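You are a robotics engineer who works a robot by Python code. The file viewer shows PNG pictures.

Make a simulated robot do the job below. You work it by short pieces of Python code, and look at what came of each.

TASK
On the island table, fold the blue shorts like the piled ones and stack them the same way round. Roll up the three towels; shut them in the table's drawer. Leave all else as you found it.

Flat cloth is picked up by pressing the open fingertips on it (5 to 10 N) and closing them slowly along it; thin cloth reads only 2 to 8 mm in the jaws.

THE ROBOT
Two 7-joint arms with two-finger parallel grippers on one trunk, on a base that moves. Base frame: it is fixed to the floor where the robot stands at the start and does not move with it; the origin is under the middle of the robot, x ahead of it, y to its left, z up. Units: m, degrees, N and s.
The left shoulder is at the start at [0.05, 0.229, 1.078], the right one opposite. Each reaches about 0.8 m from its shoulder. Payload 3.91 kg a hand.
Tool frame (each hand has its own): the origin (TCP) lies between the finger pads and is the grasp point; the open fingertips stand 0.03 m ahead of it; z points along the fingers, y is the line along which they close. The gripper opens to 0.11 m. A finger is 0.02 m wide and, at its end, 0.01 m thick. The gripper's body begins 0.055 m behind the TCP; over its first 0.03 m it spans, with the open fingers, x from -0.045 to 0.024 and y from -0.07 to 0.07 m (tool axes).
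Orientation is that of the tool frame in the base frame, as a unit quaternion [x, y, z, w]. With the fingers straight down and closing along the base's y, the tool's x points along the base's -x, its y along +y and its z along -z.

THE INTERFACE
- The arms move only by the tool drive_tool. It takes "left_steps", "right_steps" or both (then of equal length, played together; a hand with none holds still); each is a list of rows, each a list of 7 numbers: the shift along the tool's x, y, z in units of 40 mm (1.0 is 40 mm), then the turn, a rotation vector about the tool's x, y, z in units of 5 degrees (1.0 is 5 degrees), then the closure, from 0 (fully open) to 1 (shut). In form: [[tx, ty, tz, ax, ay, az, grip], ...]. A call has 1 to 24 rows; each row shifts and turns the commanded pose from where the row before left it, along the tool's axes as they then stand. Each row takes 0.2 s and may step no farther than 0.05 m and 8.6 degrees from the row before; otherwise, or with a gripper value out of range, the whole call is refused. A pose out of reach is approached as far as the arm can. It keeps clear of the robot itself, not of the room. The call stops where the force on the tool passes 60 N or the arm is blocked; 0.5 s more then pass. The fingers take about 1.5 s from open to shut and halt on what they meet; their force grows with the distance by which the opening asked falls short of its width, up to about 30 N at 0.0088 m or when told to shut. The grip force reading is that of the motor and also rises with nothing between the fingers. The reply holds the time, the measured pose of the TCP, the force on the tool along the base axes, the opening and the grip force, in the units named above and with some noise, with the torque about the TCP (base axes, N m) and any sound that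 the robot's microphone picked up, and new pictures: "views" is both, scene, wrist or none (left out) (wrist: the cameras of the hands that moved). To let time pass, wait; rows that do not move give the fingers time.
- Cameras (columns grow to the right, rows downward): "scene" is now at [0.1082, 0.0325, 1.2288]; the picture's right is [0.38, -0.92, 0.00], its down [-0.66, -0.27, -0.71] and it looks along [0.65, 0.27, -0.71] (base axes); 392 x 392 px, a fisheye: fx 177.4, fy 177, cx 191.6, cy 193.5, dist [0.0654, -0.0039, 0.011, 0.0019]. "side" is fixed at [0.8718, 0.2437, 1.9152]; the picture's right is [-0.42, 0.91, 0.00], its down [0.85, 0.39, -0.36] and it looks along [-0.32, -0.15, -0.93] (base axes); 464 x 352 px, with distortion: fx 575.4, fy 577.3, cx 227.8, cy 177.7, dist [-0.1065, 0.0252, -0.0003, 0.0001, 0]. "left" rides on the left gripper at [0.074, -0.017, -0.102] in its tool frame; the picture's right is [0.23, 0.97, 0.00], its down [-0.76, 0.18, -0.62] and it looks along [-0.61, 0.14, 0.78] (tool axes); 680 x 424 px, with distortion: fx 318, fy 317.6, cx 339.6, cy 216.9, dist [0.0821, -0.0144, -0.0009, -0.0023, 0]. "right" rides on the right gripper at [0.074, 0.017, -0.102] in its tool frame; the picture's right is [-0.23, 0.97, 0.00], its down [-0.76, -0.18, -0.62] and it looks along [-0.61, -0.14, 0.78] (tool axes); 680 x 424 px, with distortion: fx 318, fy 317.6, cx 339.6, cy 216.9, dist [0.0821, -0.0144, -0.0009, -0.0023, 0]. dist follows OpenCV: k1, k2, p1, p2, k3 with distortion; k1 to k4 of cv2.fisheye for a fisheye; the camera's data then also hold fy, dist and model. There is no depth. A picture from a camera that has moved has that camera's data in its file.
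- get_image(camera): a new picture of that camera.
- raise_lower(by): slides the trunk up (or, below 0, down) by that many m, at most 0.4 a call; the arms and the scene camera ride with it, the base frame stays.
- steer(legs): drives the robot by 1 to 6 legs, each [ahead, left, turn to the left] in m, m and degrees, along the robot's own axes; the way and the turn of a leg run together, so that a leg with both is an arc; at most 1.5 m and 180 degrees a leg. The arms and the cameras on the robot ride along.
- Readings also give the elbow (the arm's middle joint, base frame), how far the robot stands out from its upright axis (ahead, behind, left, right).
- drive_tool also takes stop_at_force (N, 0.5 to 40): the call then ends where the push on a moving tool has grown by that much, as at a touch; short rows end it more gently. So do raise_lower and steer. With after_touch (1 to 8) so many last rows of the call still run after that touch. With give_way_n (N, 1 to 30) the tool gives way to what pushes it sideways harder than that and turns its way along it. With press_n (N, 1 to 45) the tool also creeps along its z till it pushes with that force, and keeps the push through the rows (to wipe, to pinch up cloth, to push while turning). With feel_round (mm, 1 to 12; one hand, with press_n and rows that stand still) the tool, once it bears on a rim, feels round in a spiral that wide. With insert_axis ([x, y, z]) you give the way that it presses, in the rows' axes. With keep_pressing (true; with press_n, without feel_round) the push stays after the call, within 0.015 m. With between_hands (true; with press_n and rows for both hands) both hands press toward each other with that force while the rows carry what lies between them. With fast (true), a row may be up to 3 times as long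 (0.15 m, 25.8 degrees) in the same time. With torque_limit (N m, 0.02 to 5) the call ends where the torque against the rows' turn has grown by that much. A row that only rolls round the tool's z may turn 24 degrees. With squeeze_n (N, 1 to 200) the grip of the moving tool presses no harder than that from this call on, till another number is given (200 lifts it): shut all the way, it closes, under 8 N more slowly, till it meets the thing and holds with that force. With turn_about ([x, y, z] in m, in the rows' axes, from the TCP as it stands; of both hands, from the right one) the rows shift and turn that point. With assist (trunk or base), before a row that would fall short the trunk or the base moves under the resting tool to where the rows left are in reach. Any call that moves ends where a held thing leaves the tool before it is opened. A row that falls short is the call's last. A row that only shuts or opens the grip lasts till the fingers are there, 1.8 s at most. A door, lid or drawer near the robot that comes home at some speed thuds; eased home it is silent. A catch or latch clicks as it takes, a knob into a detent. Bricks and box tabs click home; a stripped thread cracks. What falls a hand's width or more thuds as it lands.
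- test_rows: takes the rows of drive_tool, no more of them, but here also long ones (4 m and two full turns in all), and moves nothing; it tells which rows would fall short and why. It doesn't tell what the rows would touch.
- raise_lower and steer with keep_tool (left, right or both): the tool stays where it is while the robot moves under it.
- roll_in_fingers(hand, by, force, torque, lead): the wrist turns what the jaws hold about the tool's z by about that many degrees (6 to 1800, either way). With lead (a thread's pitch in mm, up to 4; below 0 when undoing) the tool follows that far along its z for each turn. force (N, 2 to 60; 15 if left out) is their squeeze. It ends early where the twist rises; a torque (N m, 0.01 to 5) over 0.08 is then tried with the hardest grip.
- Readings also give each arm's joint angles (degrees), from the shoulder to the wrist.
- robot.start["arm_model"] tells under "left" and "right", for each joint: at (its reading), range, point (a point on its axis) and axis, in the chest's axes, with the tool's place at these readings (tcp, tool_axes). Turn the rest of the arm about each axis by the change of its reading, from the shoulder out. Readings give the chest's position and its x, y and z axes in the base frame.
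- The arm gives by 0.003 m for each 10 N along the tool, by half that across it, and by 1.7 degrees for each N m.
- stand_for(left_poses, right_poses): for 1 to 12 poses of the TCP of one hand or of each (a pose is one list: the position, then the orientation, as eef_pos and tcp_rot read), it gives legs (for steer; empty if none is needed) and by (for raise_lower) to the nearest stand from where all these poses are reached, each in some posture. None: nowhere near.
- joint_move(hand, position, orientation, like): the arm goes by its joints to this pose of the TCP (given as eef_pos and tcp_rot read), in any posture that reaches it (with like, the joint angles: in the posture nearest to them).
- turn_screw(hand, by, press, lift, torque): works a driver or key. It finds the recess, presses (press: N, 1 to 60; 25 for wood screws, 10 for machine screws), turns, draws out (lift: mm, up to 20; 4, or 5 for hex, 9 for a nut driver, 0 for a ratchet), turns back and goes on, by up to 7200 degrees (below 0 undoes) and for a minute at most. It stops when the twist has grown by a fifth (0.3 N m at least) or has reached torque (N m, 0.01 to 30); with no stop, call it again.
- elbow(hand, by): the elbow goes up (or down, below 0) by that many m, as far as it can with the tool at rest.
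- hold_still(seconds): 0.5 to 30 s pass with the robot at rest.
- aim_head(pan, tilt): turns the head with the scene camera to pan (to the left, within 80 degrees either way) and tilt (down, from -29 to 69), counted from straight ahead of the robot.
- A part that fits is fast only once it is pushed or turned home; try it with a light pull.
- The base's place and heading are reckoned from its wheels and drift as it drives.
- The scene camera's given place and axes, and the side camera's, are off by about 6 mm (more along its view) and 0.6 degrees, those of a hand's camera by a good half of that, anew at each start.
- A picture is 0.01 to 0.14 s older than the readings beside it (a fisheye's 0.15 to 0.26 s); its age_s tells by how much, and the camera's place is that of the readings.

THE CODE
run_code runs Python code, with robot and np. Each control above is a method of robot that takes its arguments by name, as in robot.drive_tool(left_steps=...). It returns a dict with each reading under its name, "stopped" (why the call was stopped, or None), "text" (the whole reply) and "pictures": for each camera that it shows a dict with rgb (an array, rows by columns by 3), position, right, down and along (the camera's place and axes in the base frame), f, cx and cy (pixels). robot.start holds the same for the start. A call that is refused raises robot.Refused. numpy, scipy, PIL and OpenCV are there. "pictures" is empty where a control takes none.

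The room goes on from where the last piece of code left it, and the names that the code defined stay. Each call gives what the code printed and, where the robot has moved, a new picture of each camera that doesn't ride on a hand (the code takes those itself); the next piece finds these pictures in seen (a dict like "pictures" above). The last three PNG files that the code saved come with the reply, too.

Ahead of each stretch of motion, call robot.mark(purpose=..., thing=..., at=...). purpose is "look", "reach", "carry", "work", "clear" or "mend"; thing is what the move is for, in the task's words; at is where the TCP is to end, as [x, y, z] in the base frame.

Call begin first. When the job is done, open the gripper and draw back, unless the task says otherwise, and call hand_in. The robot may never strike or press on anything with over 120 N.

Request:
begin()

```text
The code runs in /workdir/runs/start0.
clock: 0.0
left_eef_pos: [0.3272, 0.3181, 0.9862]
left_tcp_rot: [-0.003, 1.0, -0.001, 0.003]
left_contact_force: [0.0, 0.0, 0.0]
left_moment: [0.0, 0.0, 0.0]
left_grip_width: 0.1101
left_grip_force: 0.0
left_joint angles: [132.5, 77.9, -114.9, 127.3, 106.7, -97.9, 49.1]
left_elbow: [0.1168, 0.528, 1.1271]
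right_eef_pos: [0.4088, -0.0642, 1.0052]
right_tcp_rot: [0.001, 1.0, -0.004, -0.002]
right_contact_force: [0.0, 0.0, 0.0]
right_moment: [0.0, 0.0, 0.0]
right_grip_width: 0.1101
right_grip_force: 0.1
right_joint angles: [108.0, 26.4, -89.9, 102.5, -72.4, 94.9, -103.1]
right_elbow: [0.323, -0.3488, 1.1661]
trunk travel left (down, up): [-0.298, 0.205]
robot x, y, heading: [0.0025, 0.0, 0.0]
stands out: [0.46, 0.3, 0.59, 0.4]
chest position: [-0.0001, 0.0, 1.078]
chest axes: [[1.0, 0.0, 0.0], [0.0, 1.0, 0.0], [0.0, 0.0, 1.0]]
head pan, tilt: [22.4, 45.1]
at 0 s; pictures: scene, side
```

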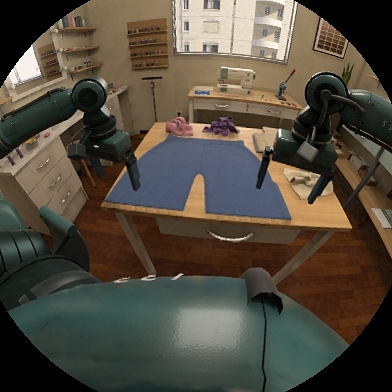

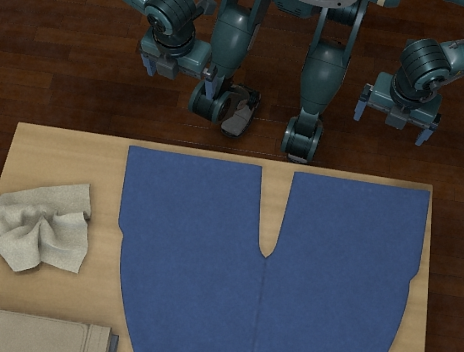

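```python
import json, os
from PIL import Image
print(os.getcwd())
s=robot.start
for k,v in s.items():
    if k=='pictures':
        for c,p in v.items():
            print(c,{kk:(vv if kk!='rgb' else vv.shape) for kk,vv in p.items()})
    else: print(k,v)
print([m for m in dir(robot) if not m.startswith('_')])
for c,p in s['pictures'].items():
    Image.fromarray(p['rgb']).resize((p['rgb'].shape[1]*3,p['rgb'].shape[0]*3),Image.LANCZOS).save(f'{c}0.png')
```

```text
/workdir/runs/start0
stopped None
text clock: 0.0
left_eef_pos: [0.3272, 0.3181, 0.9862]
left_tcp_rot: [-0.003, 1.0, -0.001, 0.003]
left_contact_force: [0.0, 0.0, 0.0]
left_moment: [0.0, 0.0, 0.0]
left_grip_width: 0.1101
left_grip_force: 0.0
left_joint angles: [132.5, 77.9, -114.9, 127.3, 106.7, -97.9, 49.1]
left_elbow: [0.1168, 0.528, 1.1271]
right_eef_pos: [0.4088, -0.0642, 1.0052]
right_tcp_rot: [0.001, 1.0, -0.004, -0.002]
right_contact_force: [0.0, 0.0, 0.0]
right_moment: [0.0, 0.0, 0.0]
right_grip_width: 0.1101
right_grip_force: 0.1
right_joint angles: [108.0, 26.4, -89.9, 102.5, -72.4, 94.9, -103.1]
right_elbow: [0.323, -0.3488, 1.1661]
trunk travel left (down, up): [-0.298, 0.205]
robot x, y, heading: [0.0025, 0.0, 0.0]
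stands out: [0.46, 0.3, 0.59, 0.4]
chest position: [-0.0001, 0.0, 1.078]
chest axes: [[1.0, 0.0, 0.0], [0.0, 1.0, 0.0], [0.0, 0.0, 1.0]]
head pan, tilt: [22.4, 45.1]
clock 0.0
left_eef_pos [0.3272, 0.3181, 0.9862]
left_tcp_rot [-0.003, 1.0, -0.001, 0.003]
left_contact_force [0.0, 0.0, 0.0]
left_moment [0.0, 0.0, 0.0]
left_grip_width 0.1101
left_grip_force 0.0
left_joint angles [132.5, 77.9, -114.9, 127.3, 106.7, -97.9, 49.1]
left_elbow [0.1168, 0.528, 1.1271]
right_eef_pos [0.4088, -0.0642, 1.0052]
right_tcp_rot [0.001, 1.0, -0.004, -0.002]
right_contact_force [0.0, 0.0, 0.0]
right_moment [0.0, 0.0, 0.0]
right_grip_width 0.1101
right_grip_force 0.1
right_joint angles [108.0, 26.4, -89.9, 102.5, -72.4, 94.9, -103.1]
right_elbow [0.323, -0.3488, 1.1661]
trunk travel left (down, up) [-0.298, 0.205]
robot x, y, heading [0.0025, 0.0, 0.0]
stands out [0.46, 0.3, 0.59, 0.4]
chest position [-0.0001, 0.0, 1.078]
chest axes [[1.0, 0.0, 0.0], [0.0, 1.0, 0.0], [0.0, 0.0, 1.0]]
head pan, tilt [22.4, 45.1]
scene {'position': array([0.1082, 0.0325, 1.2288]), 'right': array([ 0.3808, -0.9246,  0.    ]), 'down': array([-0.6555, -0.27  , -0.7053]), 'along': array([ 0.6522,  0.2686, -0.7089]), 'f': 177.4, 'cx': 191.6, 'cy': 193.5, 'fy': 177.0, 'dist': array([ 0.0654, -0.0039,  0.011 ,  0.0019]), 'model': 'fisheye', 'age_s': 0.249, 'rgb': (392, 392, 3)}
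right {'position': array([ 0.334 , -0.0466,  1.107 ]), 'right': array([ 0.2296,  0.9732, -0.0084]), 'down': array([ 0.7632, -0.1746,  0.6222]), 'along': array([ 0.604 , -0.1492, -0.7828]), 'f': 318.0, 'cx': 339.6, 'cy': 216.9, 'fy': 317.6, 'dist': array([ 0.0821, -0.0144, -0.0009, -0.0023,  0.    ]), 'model': 'radial', 'age_s': 0.031, 'rgb': (424, 680, 3)}
left {'position': array([0.2526, 0.3003, 1.0879]), 'right': array([-0.2327,  0.9726, -0.003 ]), 'down': array([0.7573, 0.1832, 0.6269]), 'along': array([ 0.6102,  0.1436, -0.7792]), 'f': 318.0, 'cx': 339.6, 'cy': 216.9, 'fy': 317.6, 'dist': array([ 0.0821, -0.0144, -0.0009, -0.0023,  0.    ]), 'model': 'radial', 'age_s': 0.028, 'rgb': (424, 680, 3)}
side {'position': array([0.8718, 0.2437, 1.9152]), 'right': array([-0.417 ,  0.9089,  0.    ]), 'down': array([ 0.8491,  0.3895, -0.3569]), 'along': array([-0.3244, -0.1488, -0.9341]), 'f': 575.4, 'cx': 227.8, 'cy': 177.7, 'fy': 577.3, 'dist': array([-1.065e-01,  2.520e-02, -3.000e-04,  1.000e-04,  0.000e+00]), 'model': 'radial', 'age_s': 0.024, 'rgb': (352, 464, 3)}
arm_model {'left': {'at': [132.47, 77.92, -114.91, 127.32, 106.73, -97.94, 49.1], 'range': [[-66.0, 170.0], [-23.0, 147.0], [-147.0, 147.0], [2.0, 144.0], [-164.0, 164.0], [-115.0, 115.0], [-172.0, 172.0]], 'point': [[0.05, 0.1646, 0.0], [0.05, 0.229, 0.0], [0.0644, 0.3199, 0.0131], [0.1166, 0.5283, 0.0496], [0.1931, 0.4702, 0.0691], [0.3263, 0.3185, 0.0984], [0.3266, 0.3183, 0.0434]], 'axis': [[0.0, -1.0, 0.0], [-0.6752, 0.0, 0.7376], [-0.1543, -0.9779, -0.1413], [0.3086, 0.0881, -0.9471], [-0.6528, 0.7438, -0.1435], [-0.7513, -0.6599, -0.0022], [-0.0052, 0.0026, 1.0]], 'slides': [False, False, False, False, False, False, False], 'tcp': [0.3273, 0.318, -0.0916], 'tool_axes': [[-1.0, -0.0068, -0.0052], [-0.0068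, 1.0, -0.0026], [0.0052, -0.0026, -1.0]]}, 'right': {'at': [107.99, 26.39, -89.91, 102.49, -72.42, 94.87, -103.14], 'range': [[-66.0, 170.0], [-23.0, 147.0], [-147.0, 147.0], [2.0, 144.0], [-164.0, 164.0], [-115.0, 115.0], [-172.0, 172.0]], 'point': [[0.05, -0.1646, 0.0], [0.05, -0.229, 0.0], [0.1292, -0.2703, 0.0257], [0.3226, -0.3489, 0.0885], [0.3629, -0.2605, 0.1018], [0.4095, -0.0625, 0.1172], [0.4093, -0.063, 0.0622]], 'axis': [[0.0, -1.0, 0.0], [0.3088, 0.0, -0.9511], [0.852, -0.4445, 0.2766], [-0.3094, -0.0014, 0.9509], [0.2281, 0.9707, 0.0757], [-0.9735, 0.2287, 0.0011], [-0.0032, -0.0088, -1.0]], 'slides': [False, False, False, False, False, False, False], 'tcp': [0.4088, -0.0642, -0.0728], 'tool_axes': [[-1.0, 0.0013, 0.0032], [0.0013, 1.0, -0.0088], [-0.0032, -0.0088, -1.0]]}}
['Refused', 'start']
at 0 s; pictures: scene0.png, side0.png
```

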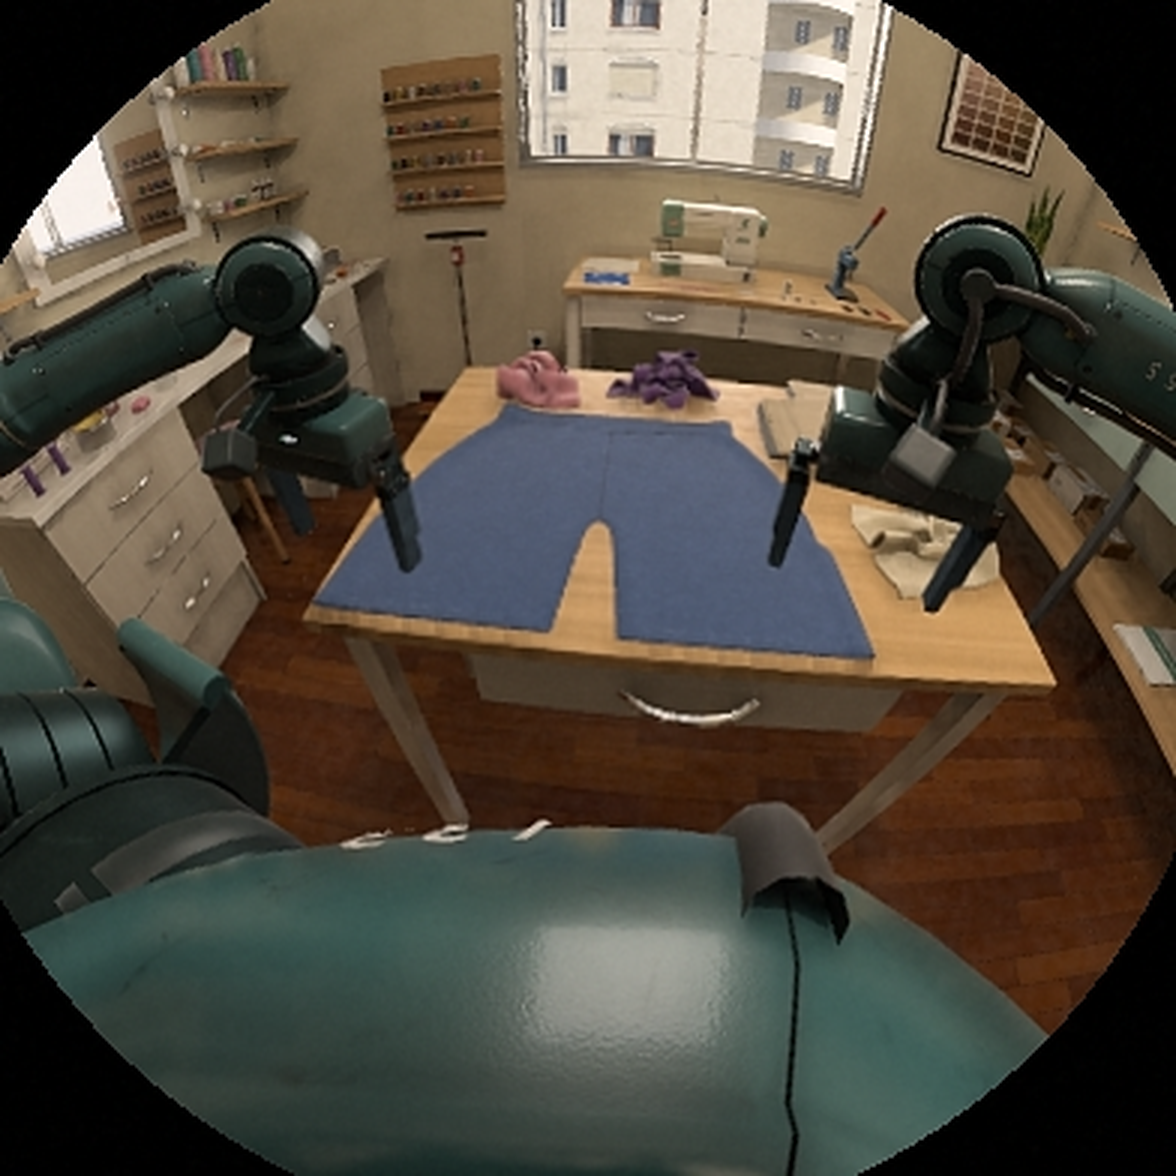

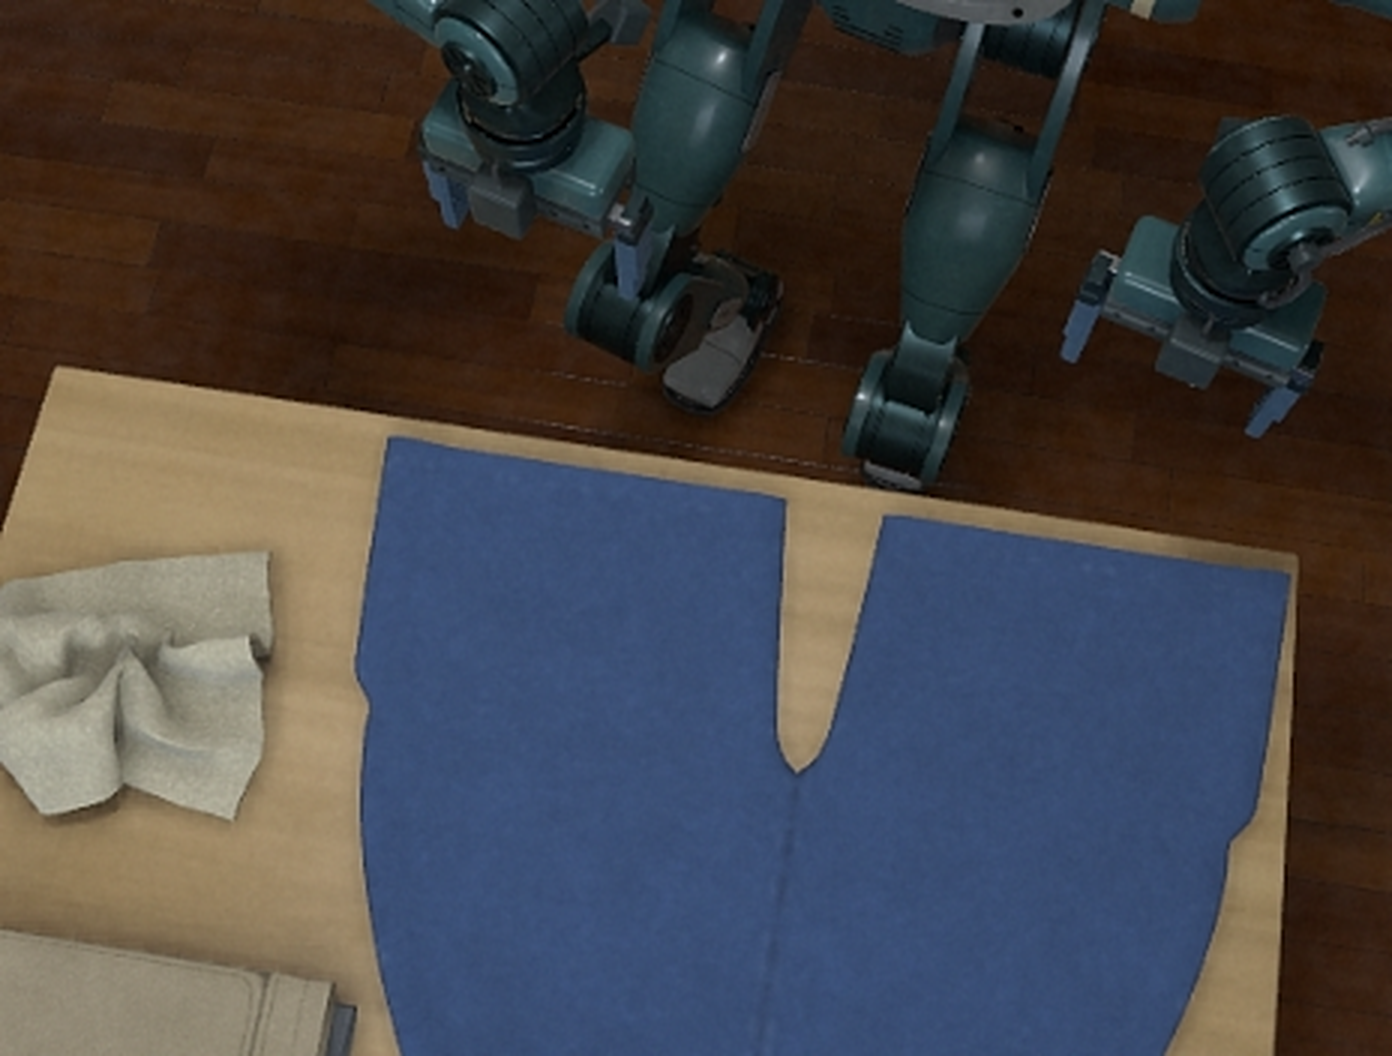

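```python
import cv2
from scipy.spatial.transform import Rotation as Rot
np.set_printoptions(precision=4,suppress=True,linewidth=160)
def ray(p,uv):
    uv=np.array(uv,float).reshape(-1,1,2)
    K=np.array([[p['f'],0,p['cx']],[0,p['fy'],p['cy']],[0,0,1]])
    if p['model']=='fisheye': n=cv2.fisheye.undistortPoints(uv,K,np.array(p['dist']))
    else: n=cv2.undistortPointsIter(uv,K,np.array(p['dist']),None,None,(cv2.TERM_CRITERIA_COUNT|cv2.TERM_CRITERIA_EPS,50,1e-9))
    n=n.reshape(-1,2)
    d=n[:,:1]*p['right']+n[:,1:]*p['down']+p['along']
    return d/np.linalg.norm(d,axis=1,keepdims=True)
def onz(p,uv,z):
    d=ray(p,uv); t=(z-p['position'][2])/d[:,2]
    return p['position']+d*t[:,None]
def proj(p,P):
    P=np.array(P,float).reshape(-1,3)-p['position']
    X=P@p['right'];Y=P@p['down'];Z=P@p['along']
    k=p['dist']
    if p['model']=='fisheye':
        r=np.hypot(X,Y)+1e-12; th=np.arctan2(r,Z)
        td=th*(1+k[0]*th**2+k[1]*th**4+k[2]*th**6+k[3]*th**8)
        return np.stack([p['f']*td*X/r+p['cx'],p['fy']*td*Y/r+p['cy']],1)
    Z=np.where(Z<1e-3,1e-3,Z)
    x=X/Z;y=Y/Z;r2=x*x+y*y
    rad=1+k[0]*r2+k[1]*r2**2+k[4]*r2**3
    xd=x*rad+2*k[2]*x*y+k[3]*(r2+2*x*x); yd=y*rad+k[2]*(r2+2*y*y)+2*k[3]*x*y
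    out=np.stack([p['f']*xd+p['cx'],p['fy']*yd+p['cy']],1)
    out[r2>3.0]=-1000
    return out
def tri(pairs):
    A=np.zeros((3,3));b=np.zeros(3)
    for p,uv in pairs:
        d=ray(p,uv)[0];M=np.eye(3)-np.outer(d,d);A+=M;b+=M@p['position']
    P=np.linalg.solve(A,b)
    return P,[np.linalg.norm(np.cross(P-p['position'],ray(p,uv)[0])) for p,uv in pairs]
def save(p,name,sc=2,box=None,gamma=1.0):
    a=p['rgb'] if isinstance(p,dict) else p
    if gamma!=1: a=(255*(a/255.)**gamma).astype(np.uint8)
    im=Image.fromarray(a)
    if box: im=im.crop(box)
    im.resize((int(im.width*sc),int(im.height*sc)),Image.LANCZOS).save(name)
S0=s['pictures']
save(S0['left'],'l0.png');save(S0['right'],'r0.png')
sc,sd=S0['scene'],S0['side']
for a,b in [((305,615),(1297,555)),((1055,684),(55,368)),((598,521),(797,773)),((873,657),(388,437)),((617,638),(786,499)),((551,630),(884,516)),((313,602),(1289,574))]:
    print(tri([(sc,np.array(a)/3-.33),(sd,np.array(b)/3-.33)]))
```

```text
(array([0.3281, 0.4562, 0.8094]), [np.float64(0.00380598824325507), np.float64(0.003805988243254999)])
(array([ 0.5606, -0.3992,  0.8008]), [np.float64(0.0047919010455185675), np.float64(0.00479190104551885)])
(array([0.6073, 0.2056, 0.8073]), [np.float64(0.0019425866542151443), np.float64(0.0019425866542150483)])
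(array([ 0.5096, -0.1468,  0.8106]), [np.float64(0.004786722263760853), np.float64(0.0047867222637609)])
(array([0.435 , 0.1214, 0.8101]), [np.float64(0.0007314137739375799), np.float64(0.0007314137739376064)])
(array([0.4187, 0.1874, 0.8107]), [np.float64(0.0002607622707682452), np.float64(0.00026076227076822056)])
(array([0.3453, 0.455 , 0.8142]), [np.float64(0.002841595634141689), np.float64(0.002841595634141552)])
at 0 s; pictures: l0.png, r0.png
```

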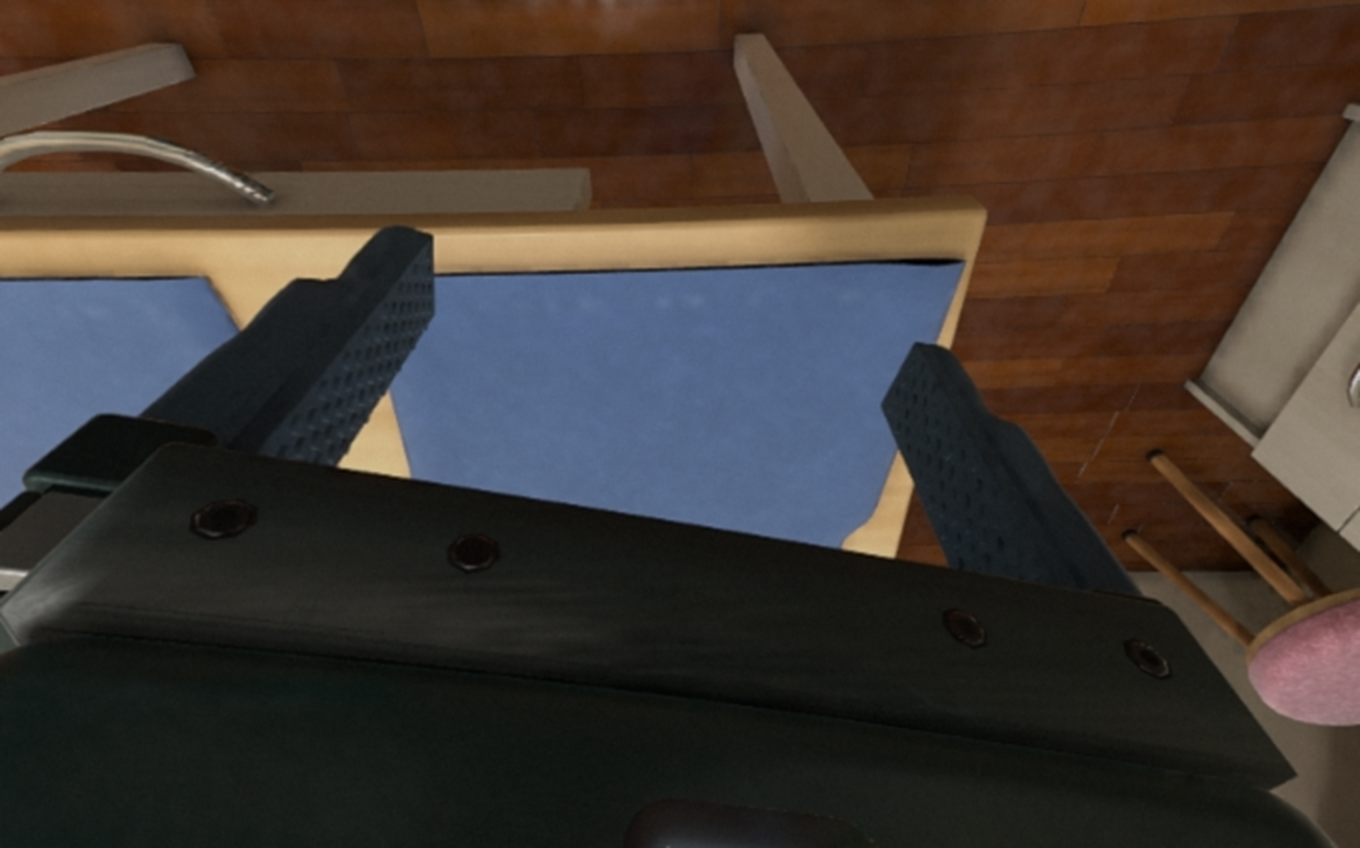

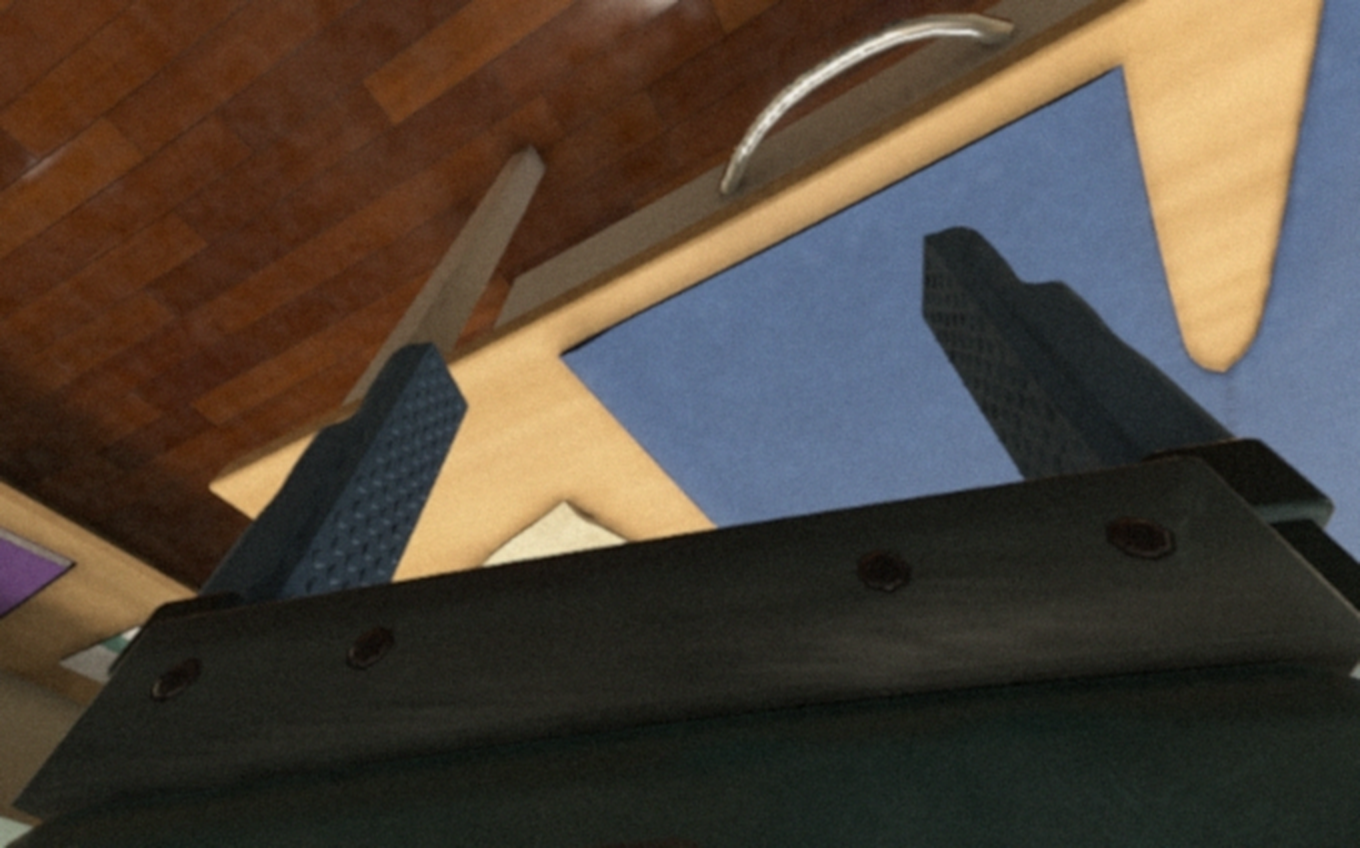

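```python
TZ=0.808
th=np.radians(15.2)
T={'o':np.array([0.444,0.0285]),'th':th}
def t2b(a,b,z=None):
    c,s_=np.cos(T['th']),np.sin(T['th'])
    x=T['o'][0]+c*a-s_*b; y=T['o'][1]+s_*a+c*b
    return np.stack([x,y,(TZ if z is None else z)+0*x],-1)
def b2t(P):
    P=np.array(P,float); c,s_=np.cos(T['th']),np.sin(T['th'])
    dx=P[...,0]-T['o'][0];dy=P[...,1]-T['o'][1]
    return np.stack([c*dx+s_*dy,-s_*dx+c*dy,P[...,2]],-1)
def ortho(p,name=None,z=None,ar=(-0.1,1.0),br=(-0.55,0.55),ppm=1000,grid=0.1,gamma=1.0):
    a=np.arange(ar[1],ar[0],-1/ppm);b=np.arange(br[1],br[0],-1/ppm)
    A,B=np.meshgrid(a,b,indexing='ij')
    uv=proj(p,t2b(A,B,z).reshape(-1,3)).reshape(*A.shape,2).astype(np.float32)
    im=cv2.remap(np.ascontiguousarray(p['rgb']),uv[...,0],uv[...,1],cv2.INTER_CUBIC)
    if gamma!=1: im=(255*(im/255.)**gamma).astype(np.uint8)
    raw=im.copy()
    if grid:
        ov=im.copy()
        for g in np.arange(np.ceil(ar[0]/grid)*grid,ar[1],grid):
            y=int(round((ar[1]-g)*ppm)); cv2.line(ov,(0,y),(im.shape[1],y),(255,255,255),1)
        for g in np.arange(np.ceil(br[0]/grid)*grid,br[1],grid):
            x=int(round((br[1]-g)*ppm)); cv2.line(ov,(x,0),(x,im.shape[0]),(255,255,255),1)
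        im=cv2.addWeighted(ov,0.3,im,0.7,0)
        for g in np.arange(np.ceil(ar[0]/grid)*grid,ar[1],grid):
            y=int(round((ar[1]-g)*ppm)); cv2.putText(im,f'{g:.2f}',(2,y-2),0,0.45,(255,255,0),1)
        for g in np.arange(np.ceil(br[0]/grid)*grid,br[1],grid):
            x=int(round((br[1]-g)*ppm)); cv2.putText(im,f'{g:.2f}',(x+2,12),0,0.45,(255,255,0),1)
    if name: Image.fromarray(im).save(name)
    return raw
def avg(cam,n=6):
    ps=[robot.get_image(camera=cam) for _ in range(n)]
    ps=[(p['pictures'][cam] if 'pictures' in p else p) for p in ps]
    q=dict(ps[-1]); q['rgb']=np.mean([p['rgb'] for p in ps],0).round().astype(np.uint8); return q
ortho(sc,'o1.png');ortho(sd,'o2.png')
r=robot.get_image(camera='side'); print(r.keys())
```

```text
dict_keys(['stopped', 'text', 'taken', 'pictures'])
at 0 s; pictures: o1.png, o2.png
```

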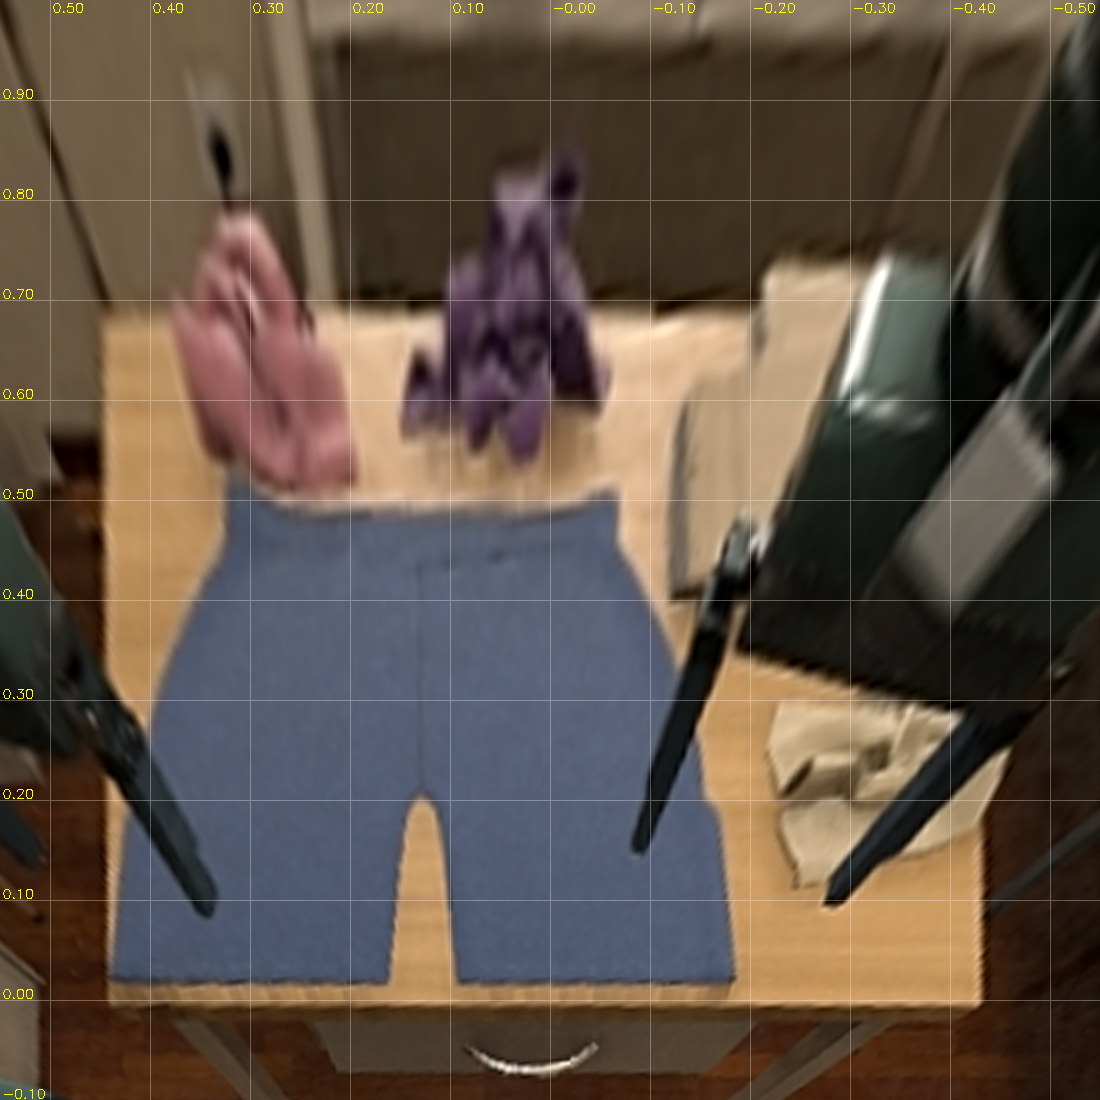

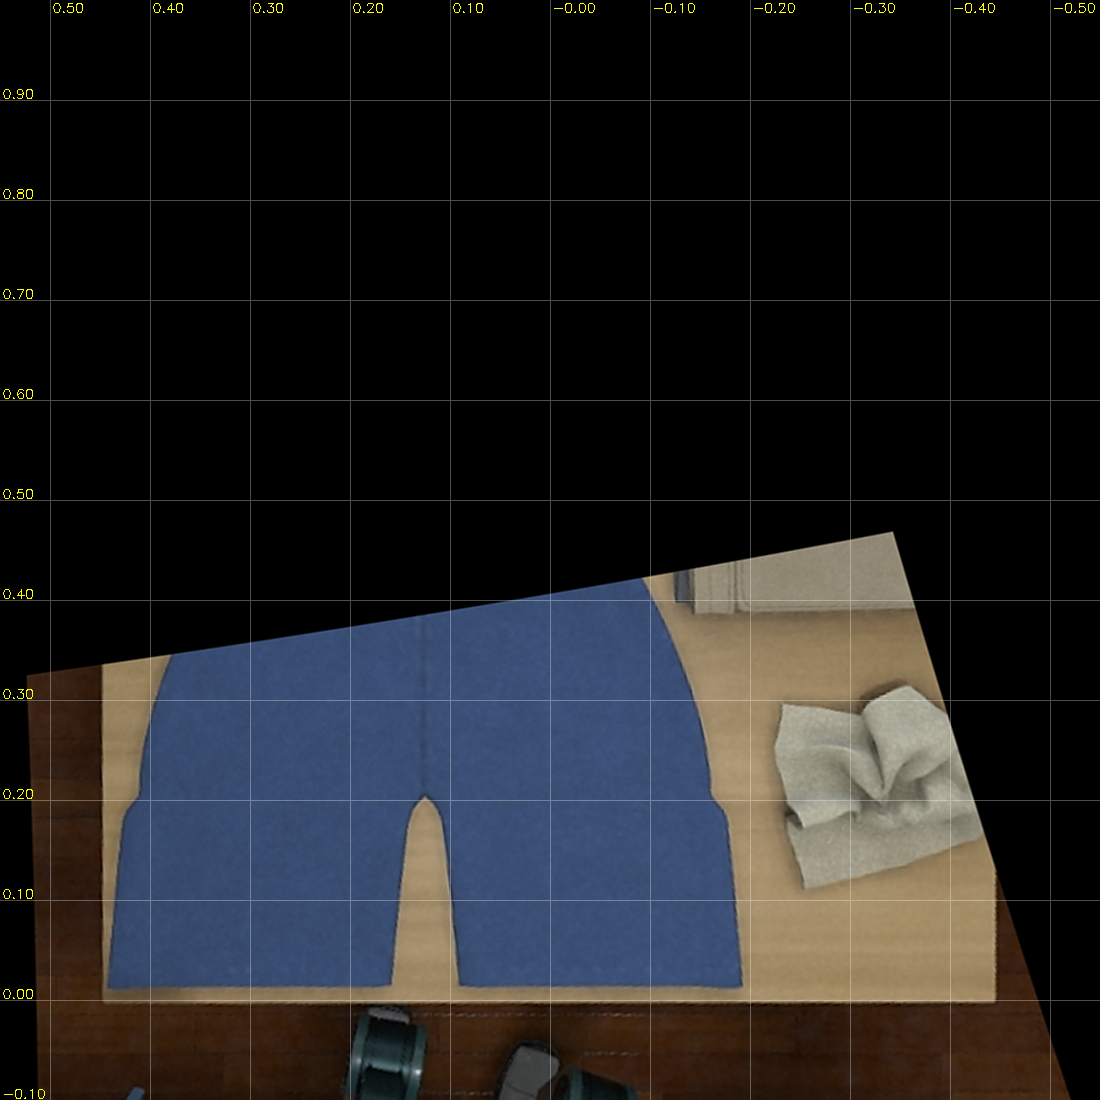

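```python
import time,datetime
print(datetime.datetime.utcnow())
L0,R0=S0['left'],S0['right']
def h2(p): return np.array(p)/2-.25
def h3(p): return np.array(p)/3-.33
for nm,prs in dict(hL=[(sc,h3((622,694))),(L0,h2((268,199))),(R0,h2((1005,35)))],hR=[(sc,h3((757,703))),(R0,h2((728,190)))],
   dBL=[(sc,h3((482,697))),(L0,h2((588,170)))],dBR=[(sc,h3((873,731))),(R0,h2((514,278)))],
   cFL=[(sd,h3((1297,555))),(L0,h2((987,211)))],cFR=[(sd,h3((55,368))),(R0,h2((210,487)))],
   crotch=[(sd,h3((797,773))),(R0,h2((1222,373)))],hem=[(sd,h3((388,437))),(R0,h2((562,355)))],hem2=[(sd,h3((786,499))),(R0,h2((1122,66))),(L0,h2((205,278)))],
   hemL=[(sd,h3((1289,574))),(L0,h2((962,264)))]).items():
    P,e=tri(prs);print(nm,P,b2t(P),np.array(e))
scA=avg('scene');sdA=avg('side')
save(scA,'a.png',8,(150,105,345,235))
save(sdA,'b.png',8,(0,170,140,352))
ortho(scA,'c.png',z=0.0,ar=(-1.0,2.2),br=(-1.8,1.8),ppm=300,grid=0.2,gamma=0.7)
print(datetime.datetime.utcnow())
```

```text
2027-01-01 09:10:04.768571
hL [0.4276 0.1053 0.7179] [0.0043 0.0784 0.7179] [0.005  0.0045 0.0091]
hR [ 0.4548 -0.0436  0.7427] [-0.0085 -0.0724  0.7427] [0.0068 0.0068]
dBL [0.3866 0.2724 0.6758] [0.0085 0.2504 0.6758] [0.0014 0.0014]
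dBR [ 0.4839 -0.1897  0.7181] [-0.0187 -0.221   0.7181] [0.0056 0.0056]
cFL [0.3216 0.459  0.7997] [-0.0052  0.4476  0.7997] [0.0022 0.0022]
cFR [ 0.5537 -0.4145  0.7895] [-0.0103 -0.4562  0.7895] [0.0032 0.0032]
crotch [0.6042 0.2024 0.7895] [0.2002 0.1258 0.7895] [0.0008 0.0008]
hem [ 0.5037 -0.1578  0.7949] [ 0.0088 -0.1954  0.7949] [0.0003 0.0003]
hem2 [0.4312 0.1177 0.8007] [0.011  0.0894 0.8007] [0.0019 0.0066 0.0061]
hemL [0.3428 0.4556 0.8104] [0.0143 0.4387 0.8104] [0.0026 0.0026]
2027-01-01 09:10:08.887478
at 0 s; pictures: a.png, b.png, c.png
```

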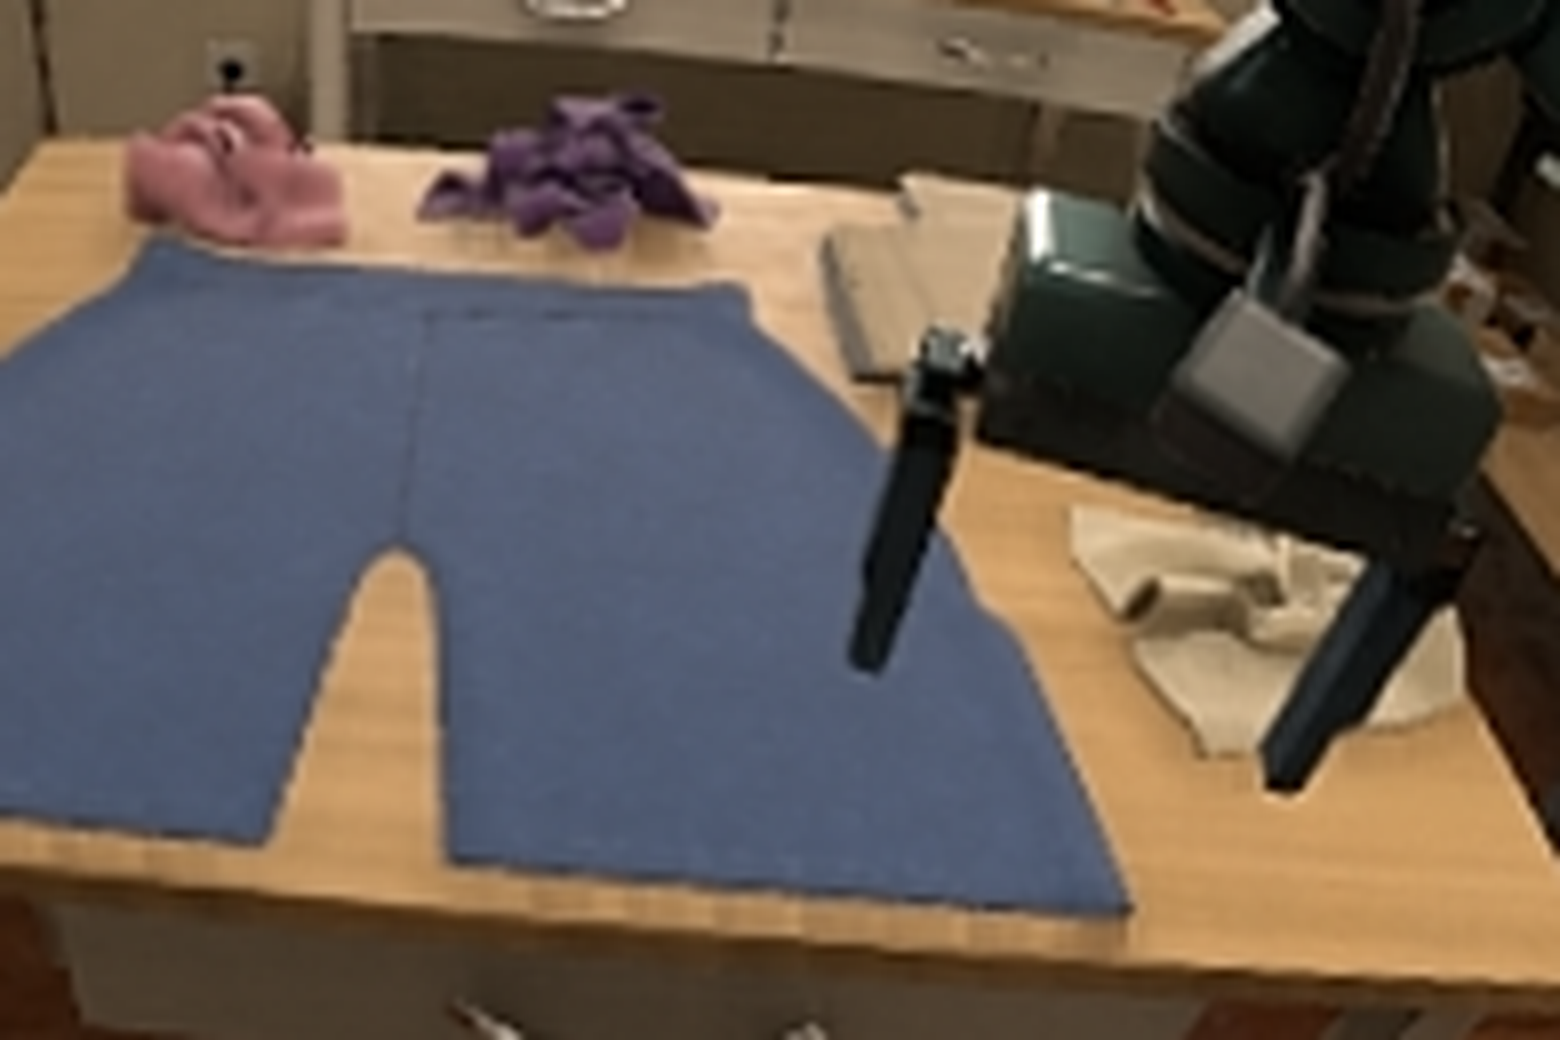

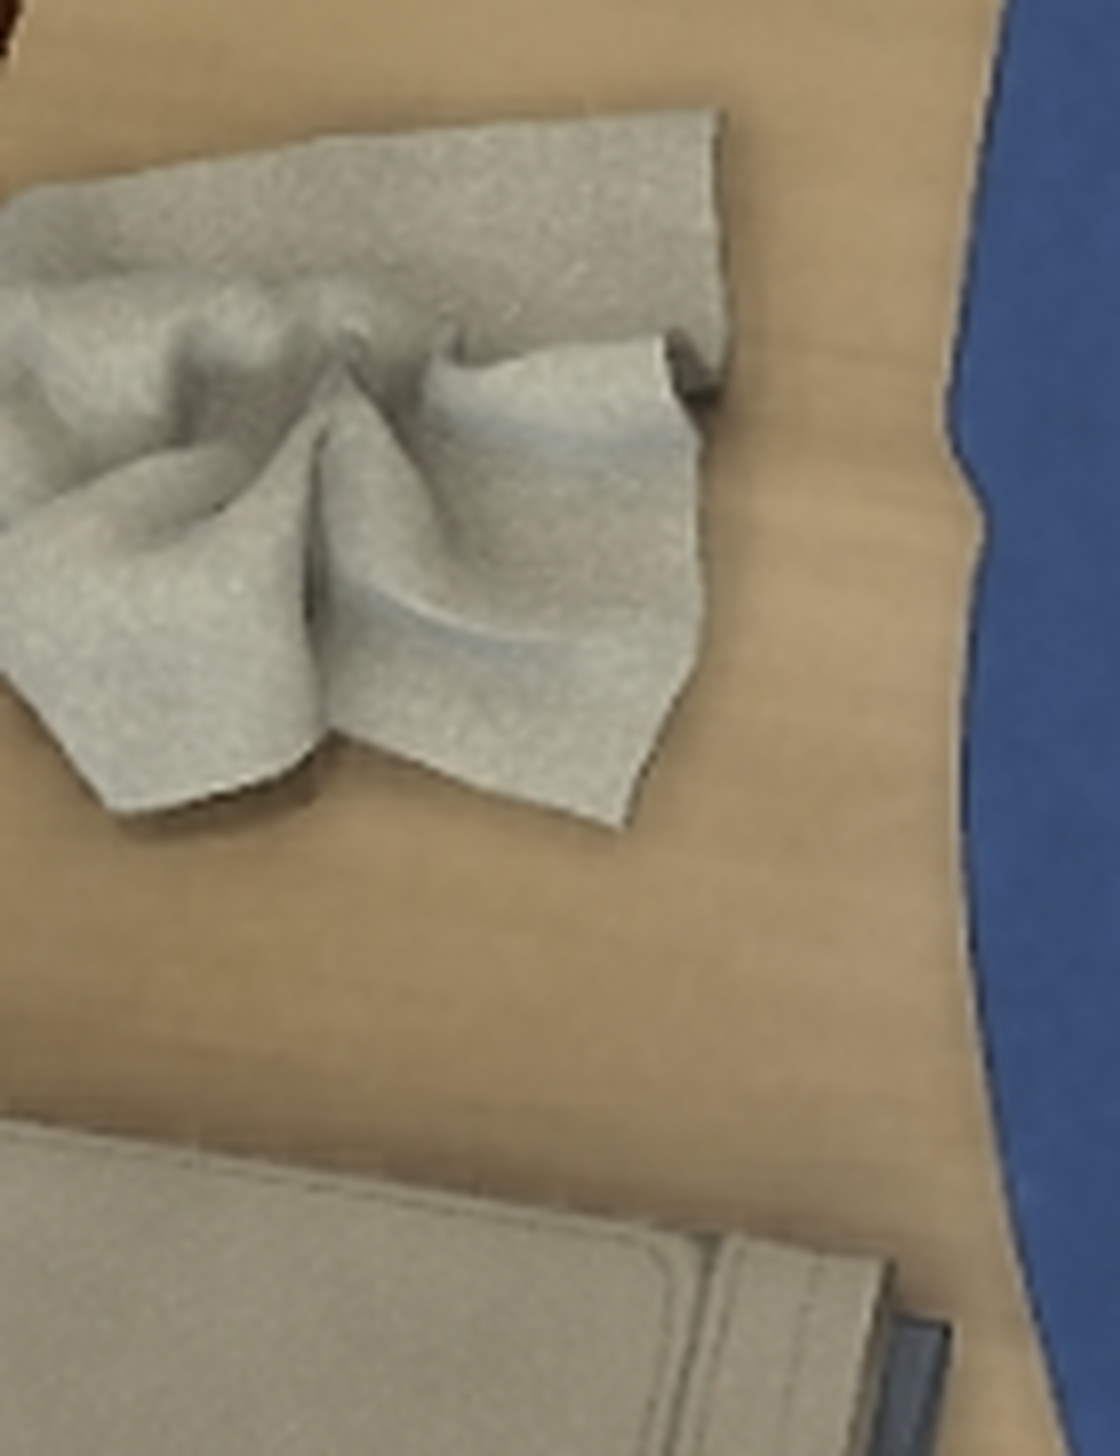

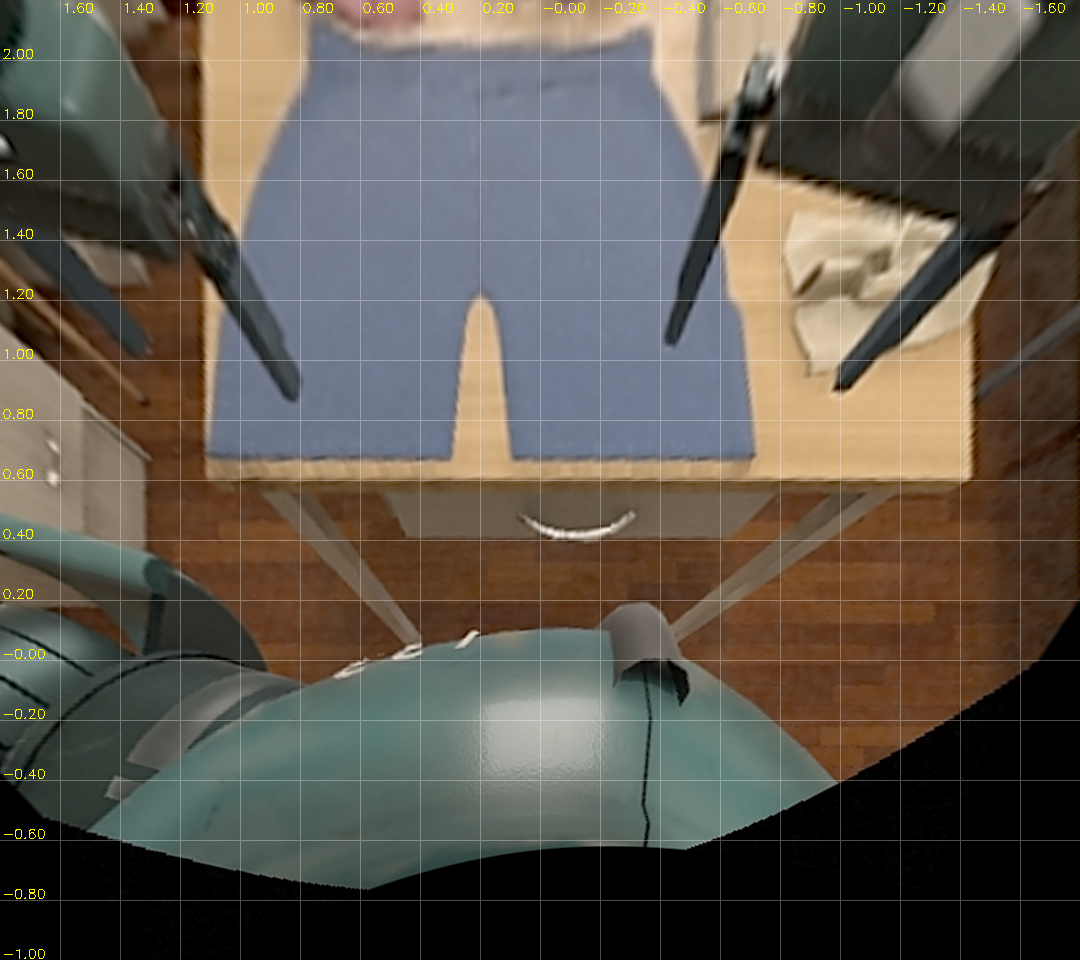

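```python
from scipy.optimize import least_squares
from scipy.spatial.transform import Slerp
AM=robot.start['arm_model']
ST=dict(robot.start)
def fk(hand,q,full=False):
    m=AM[hand];R=np.eye(3);t=np.zeros(3);pts=[]
    for i in range(7):
        ax=np.array(m['axis'][i]);ax=ax/np.linalg.norm(ax);p=np.array(m['point'][i])
        pts.append(R@p+t)
        a=np.radians(q[i]-m['at'][i]);K=np.array([[0,-ax[2],ax[1]],[ax[2],0,-ax[0]],[-ax[1],ax[0],0]])
        Ri=np.eye(3)+np.sin(a)*K+(1-np.cos(a))*K@K
        t=R@(p-Ri@p)+t;R=R@Ri
    P=R@np.array(m['tcp'])+t;O=R@np.array(m['tool_axes']).T
    return (P,O,np.array(pts)) if full else (P,O)
def chest(st=None):
    st=st or ST
    return np.array(st['chest position']),np.array(st['chest axes']).T
def ik(hand,P,O,q0,ch=None,w=0.0003):
    cp,cR=ch if ch is not None else chest()
    Pl=cR.T@(np.array(P)-cp);Ol=cR.T@O
    rg=np.array(AM[hand]['range']);q0=np.clip(q0,rg[:,0]+2.1,rg[:,1]-2.1)
    def f(q):
        p,o=fk(hand,q)
        return np.r_[p-Pl,0.2*Rot.from_matrix(o@Ol.T).as_rotvec(),w*np.radians(q-q0)]
    r=least_squares(f,q0,bounds=(rg[:,0]+2,rg[:,1]-2),x_scale=30,max_nfev=60)
    return r.x,np.linalg.norm(r.fun[:3]),np.degrees(np.linalg.norm(r.fun[3:6])/0.2)
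def pose(hand):
    return np.array(ST[hand+'_eef_pos']),Rot.from_quat(ST[hand+'_tcp_rot']).as_matrix()
D0=np.diag([-1.,1,-1])
def Rz(d): return Rot.from_euler('z',d,degrees=True).as_matrix()
def Ry(d): return Rot.from_euler('y',d,degrees=True).as_matrix()
def Rx(d): return Rot.from_euler('x',d,degrees=True).as_matrix()
def ori(yaw=0,fwd=0,left=0):
    # table frame. yaw about vertical; then fingers lean toward +a by fwd, toward +b by left
    return Rz(np.degrees(T['th']))@Rx(left)@Ry(-fwd)@Rz(yaw)@D0
def upd(r,show=True):
    for k,v in r.items():
        if k not in('pictures',): ST[k]=v
    if show: stat(r)
    return r
def stat(r=None):
    if r is not None and r.get('stopped'): print('STOPPED',r['stopped'])
    for h in('left','right'):
        P,O=pose(h)
        print(h[0],'tab',b2t(P),'z',Rz(-np.degrees(T['th']))@O[:,2],'F',ST[h+'_contact_force'],'w',ST[h+'_grip_width'],'gf',ST[h+'_grip_force'],'q',np.round(ST[h+'_joint angles']).astype(int))
    x,y,hd=ST['robot x, y, heading'];print('base',b2t([x,y,0])[:2],round(hd-np.degrees(T['th']),1),'chest z',ST['chest position'][2],'t',ST['clock'])
    if r is not None:
        for ln in r['text'].split('\n'):
            k=ln.split(':')[0]
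            if k not in robot.start: print('  >',ln)
for nm,uv,z in [('kneeR',(640,360),0.4),('kneeL',(900,480),0.4),('toeR',(700,408),0.03),('pelvis',(1000,25),0.8),('pelvis',(1000,25),0.9),('hip',(850,50),0.7)]:
    print(nm,onz(sd,h3(uv),z))
for h in('left','right'): print(fk(h,np.array(ST[h+'_joint angles']),True)[2])
print(b2t([0,0,0]))
save(sdA,'a.png',5,(120,0,400,180),gamma=0.6)
```

```text
kneeR [[ 0.1985 -0.1129  0.4   ]]
kneeL [[0.21   0.1661 0.4   ]]
toeR [[ 0.0621 -0.107   0.03  ]]
pelvis [[-0.0096  0.1138  0.8   ]]
pelvis [[0.0694 0.1254 0.9   ]]
hip [[-0.0092 -0.0051  0.7   ]]
[[0.05   0.1646 0.    ]
 [0.05   0.229  0.    ]
 [0.0644 0.3199 0.0131]
 [0.1166 0.5283 0.0497]
 [0.1931 0.4702 0.0693]
 [0.3263 0.3185 0.0986]
 [0.3267 0.3183 0.0436]]
[[ 0.05   -0.1646  0.    ]
 [ 0.05   -0.229   0.    ]
 [ 0.1292 -0.2703  0.0257]
 [ 0.3226 -0.349   0.0885]
 [ 0.3629 -0.2606  0.1019]
 [ 0.4094 -0.0626  0.1173]
 [ 0.4092 -0.0631  0.0623]]
[-0.4359  0.0889  0.    ]
at 0 s; pictures: a.png
```

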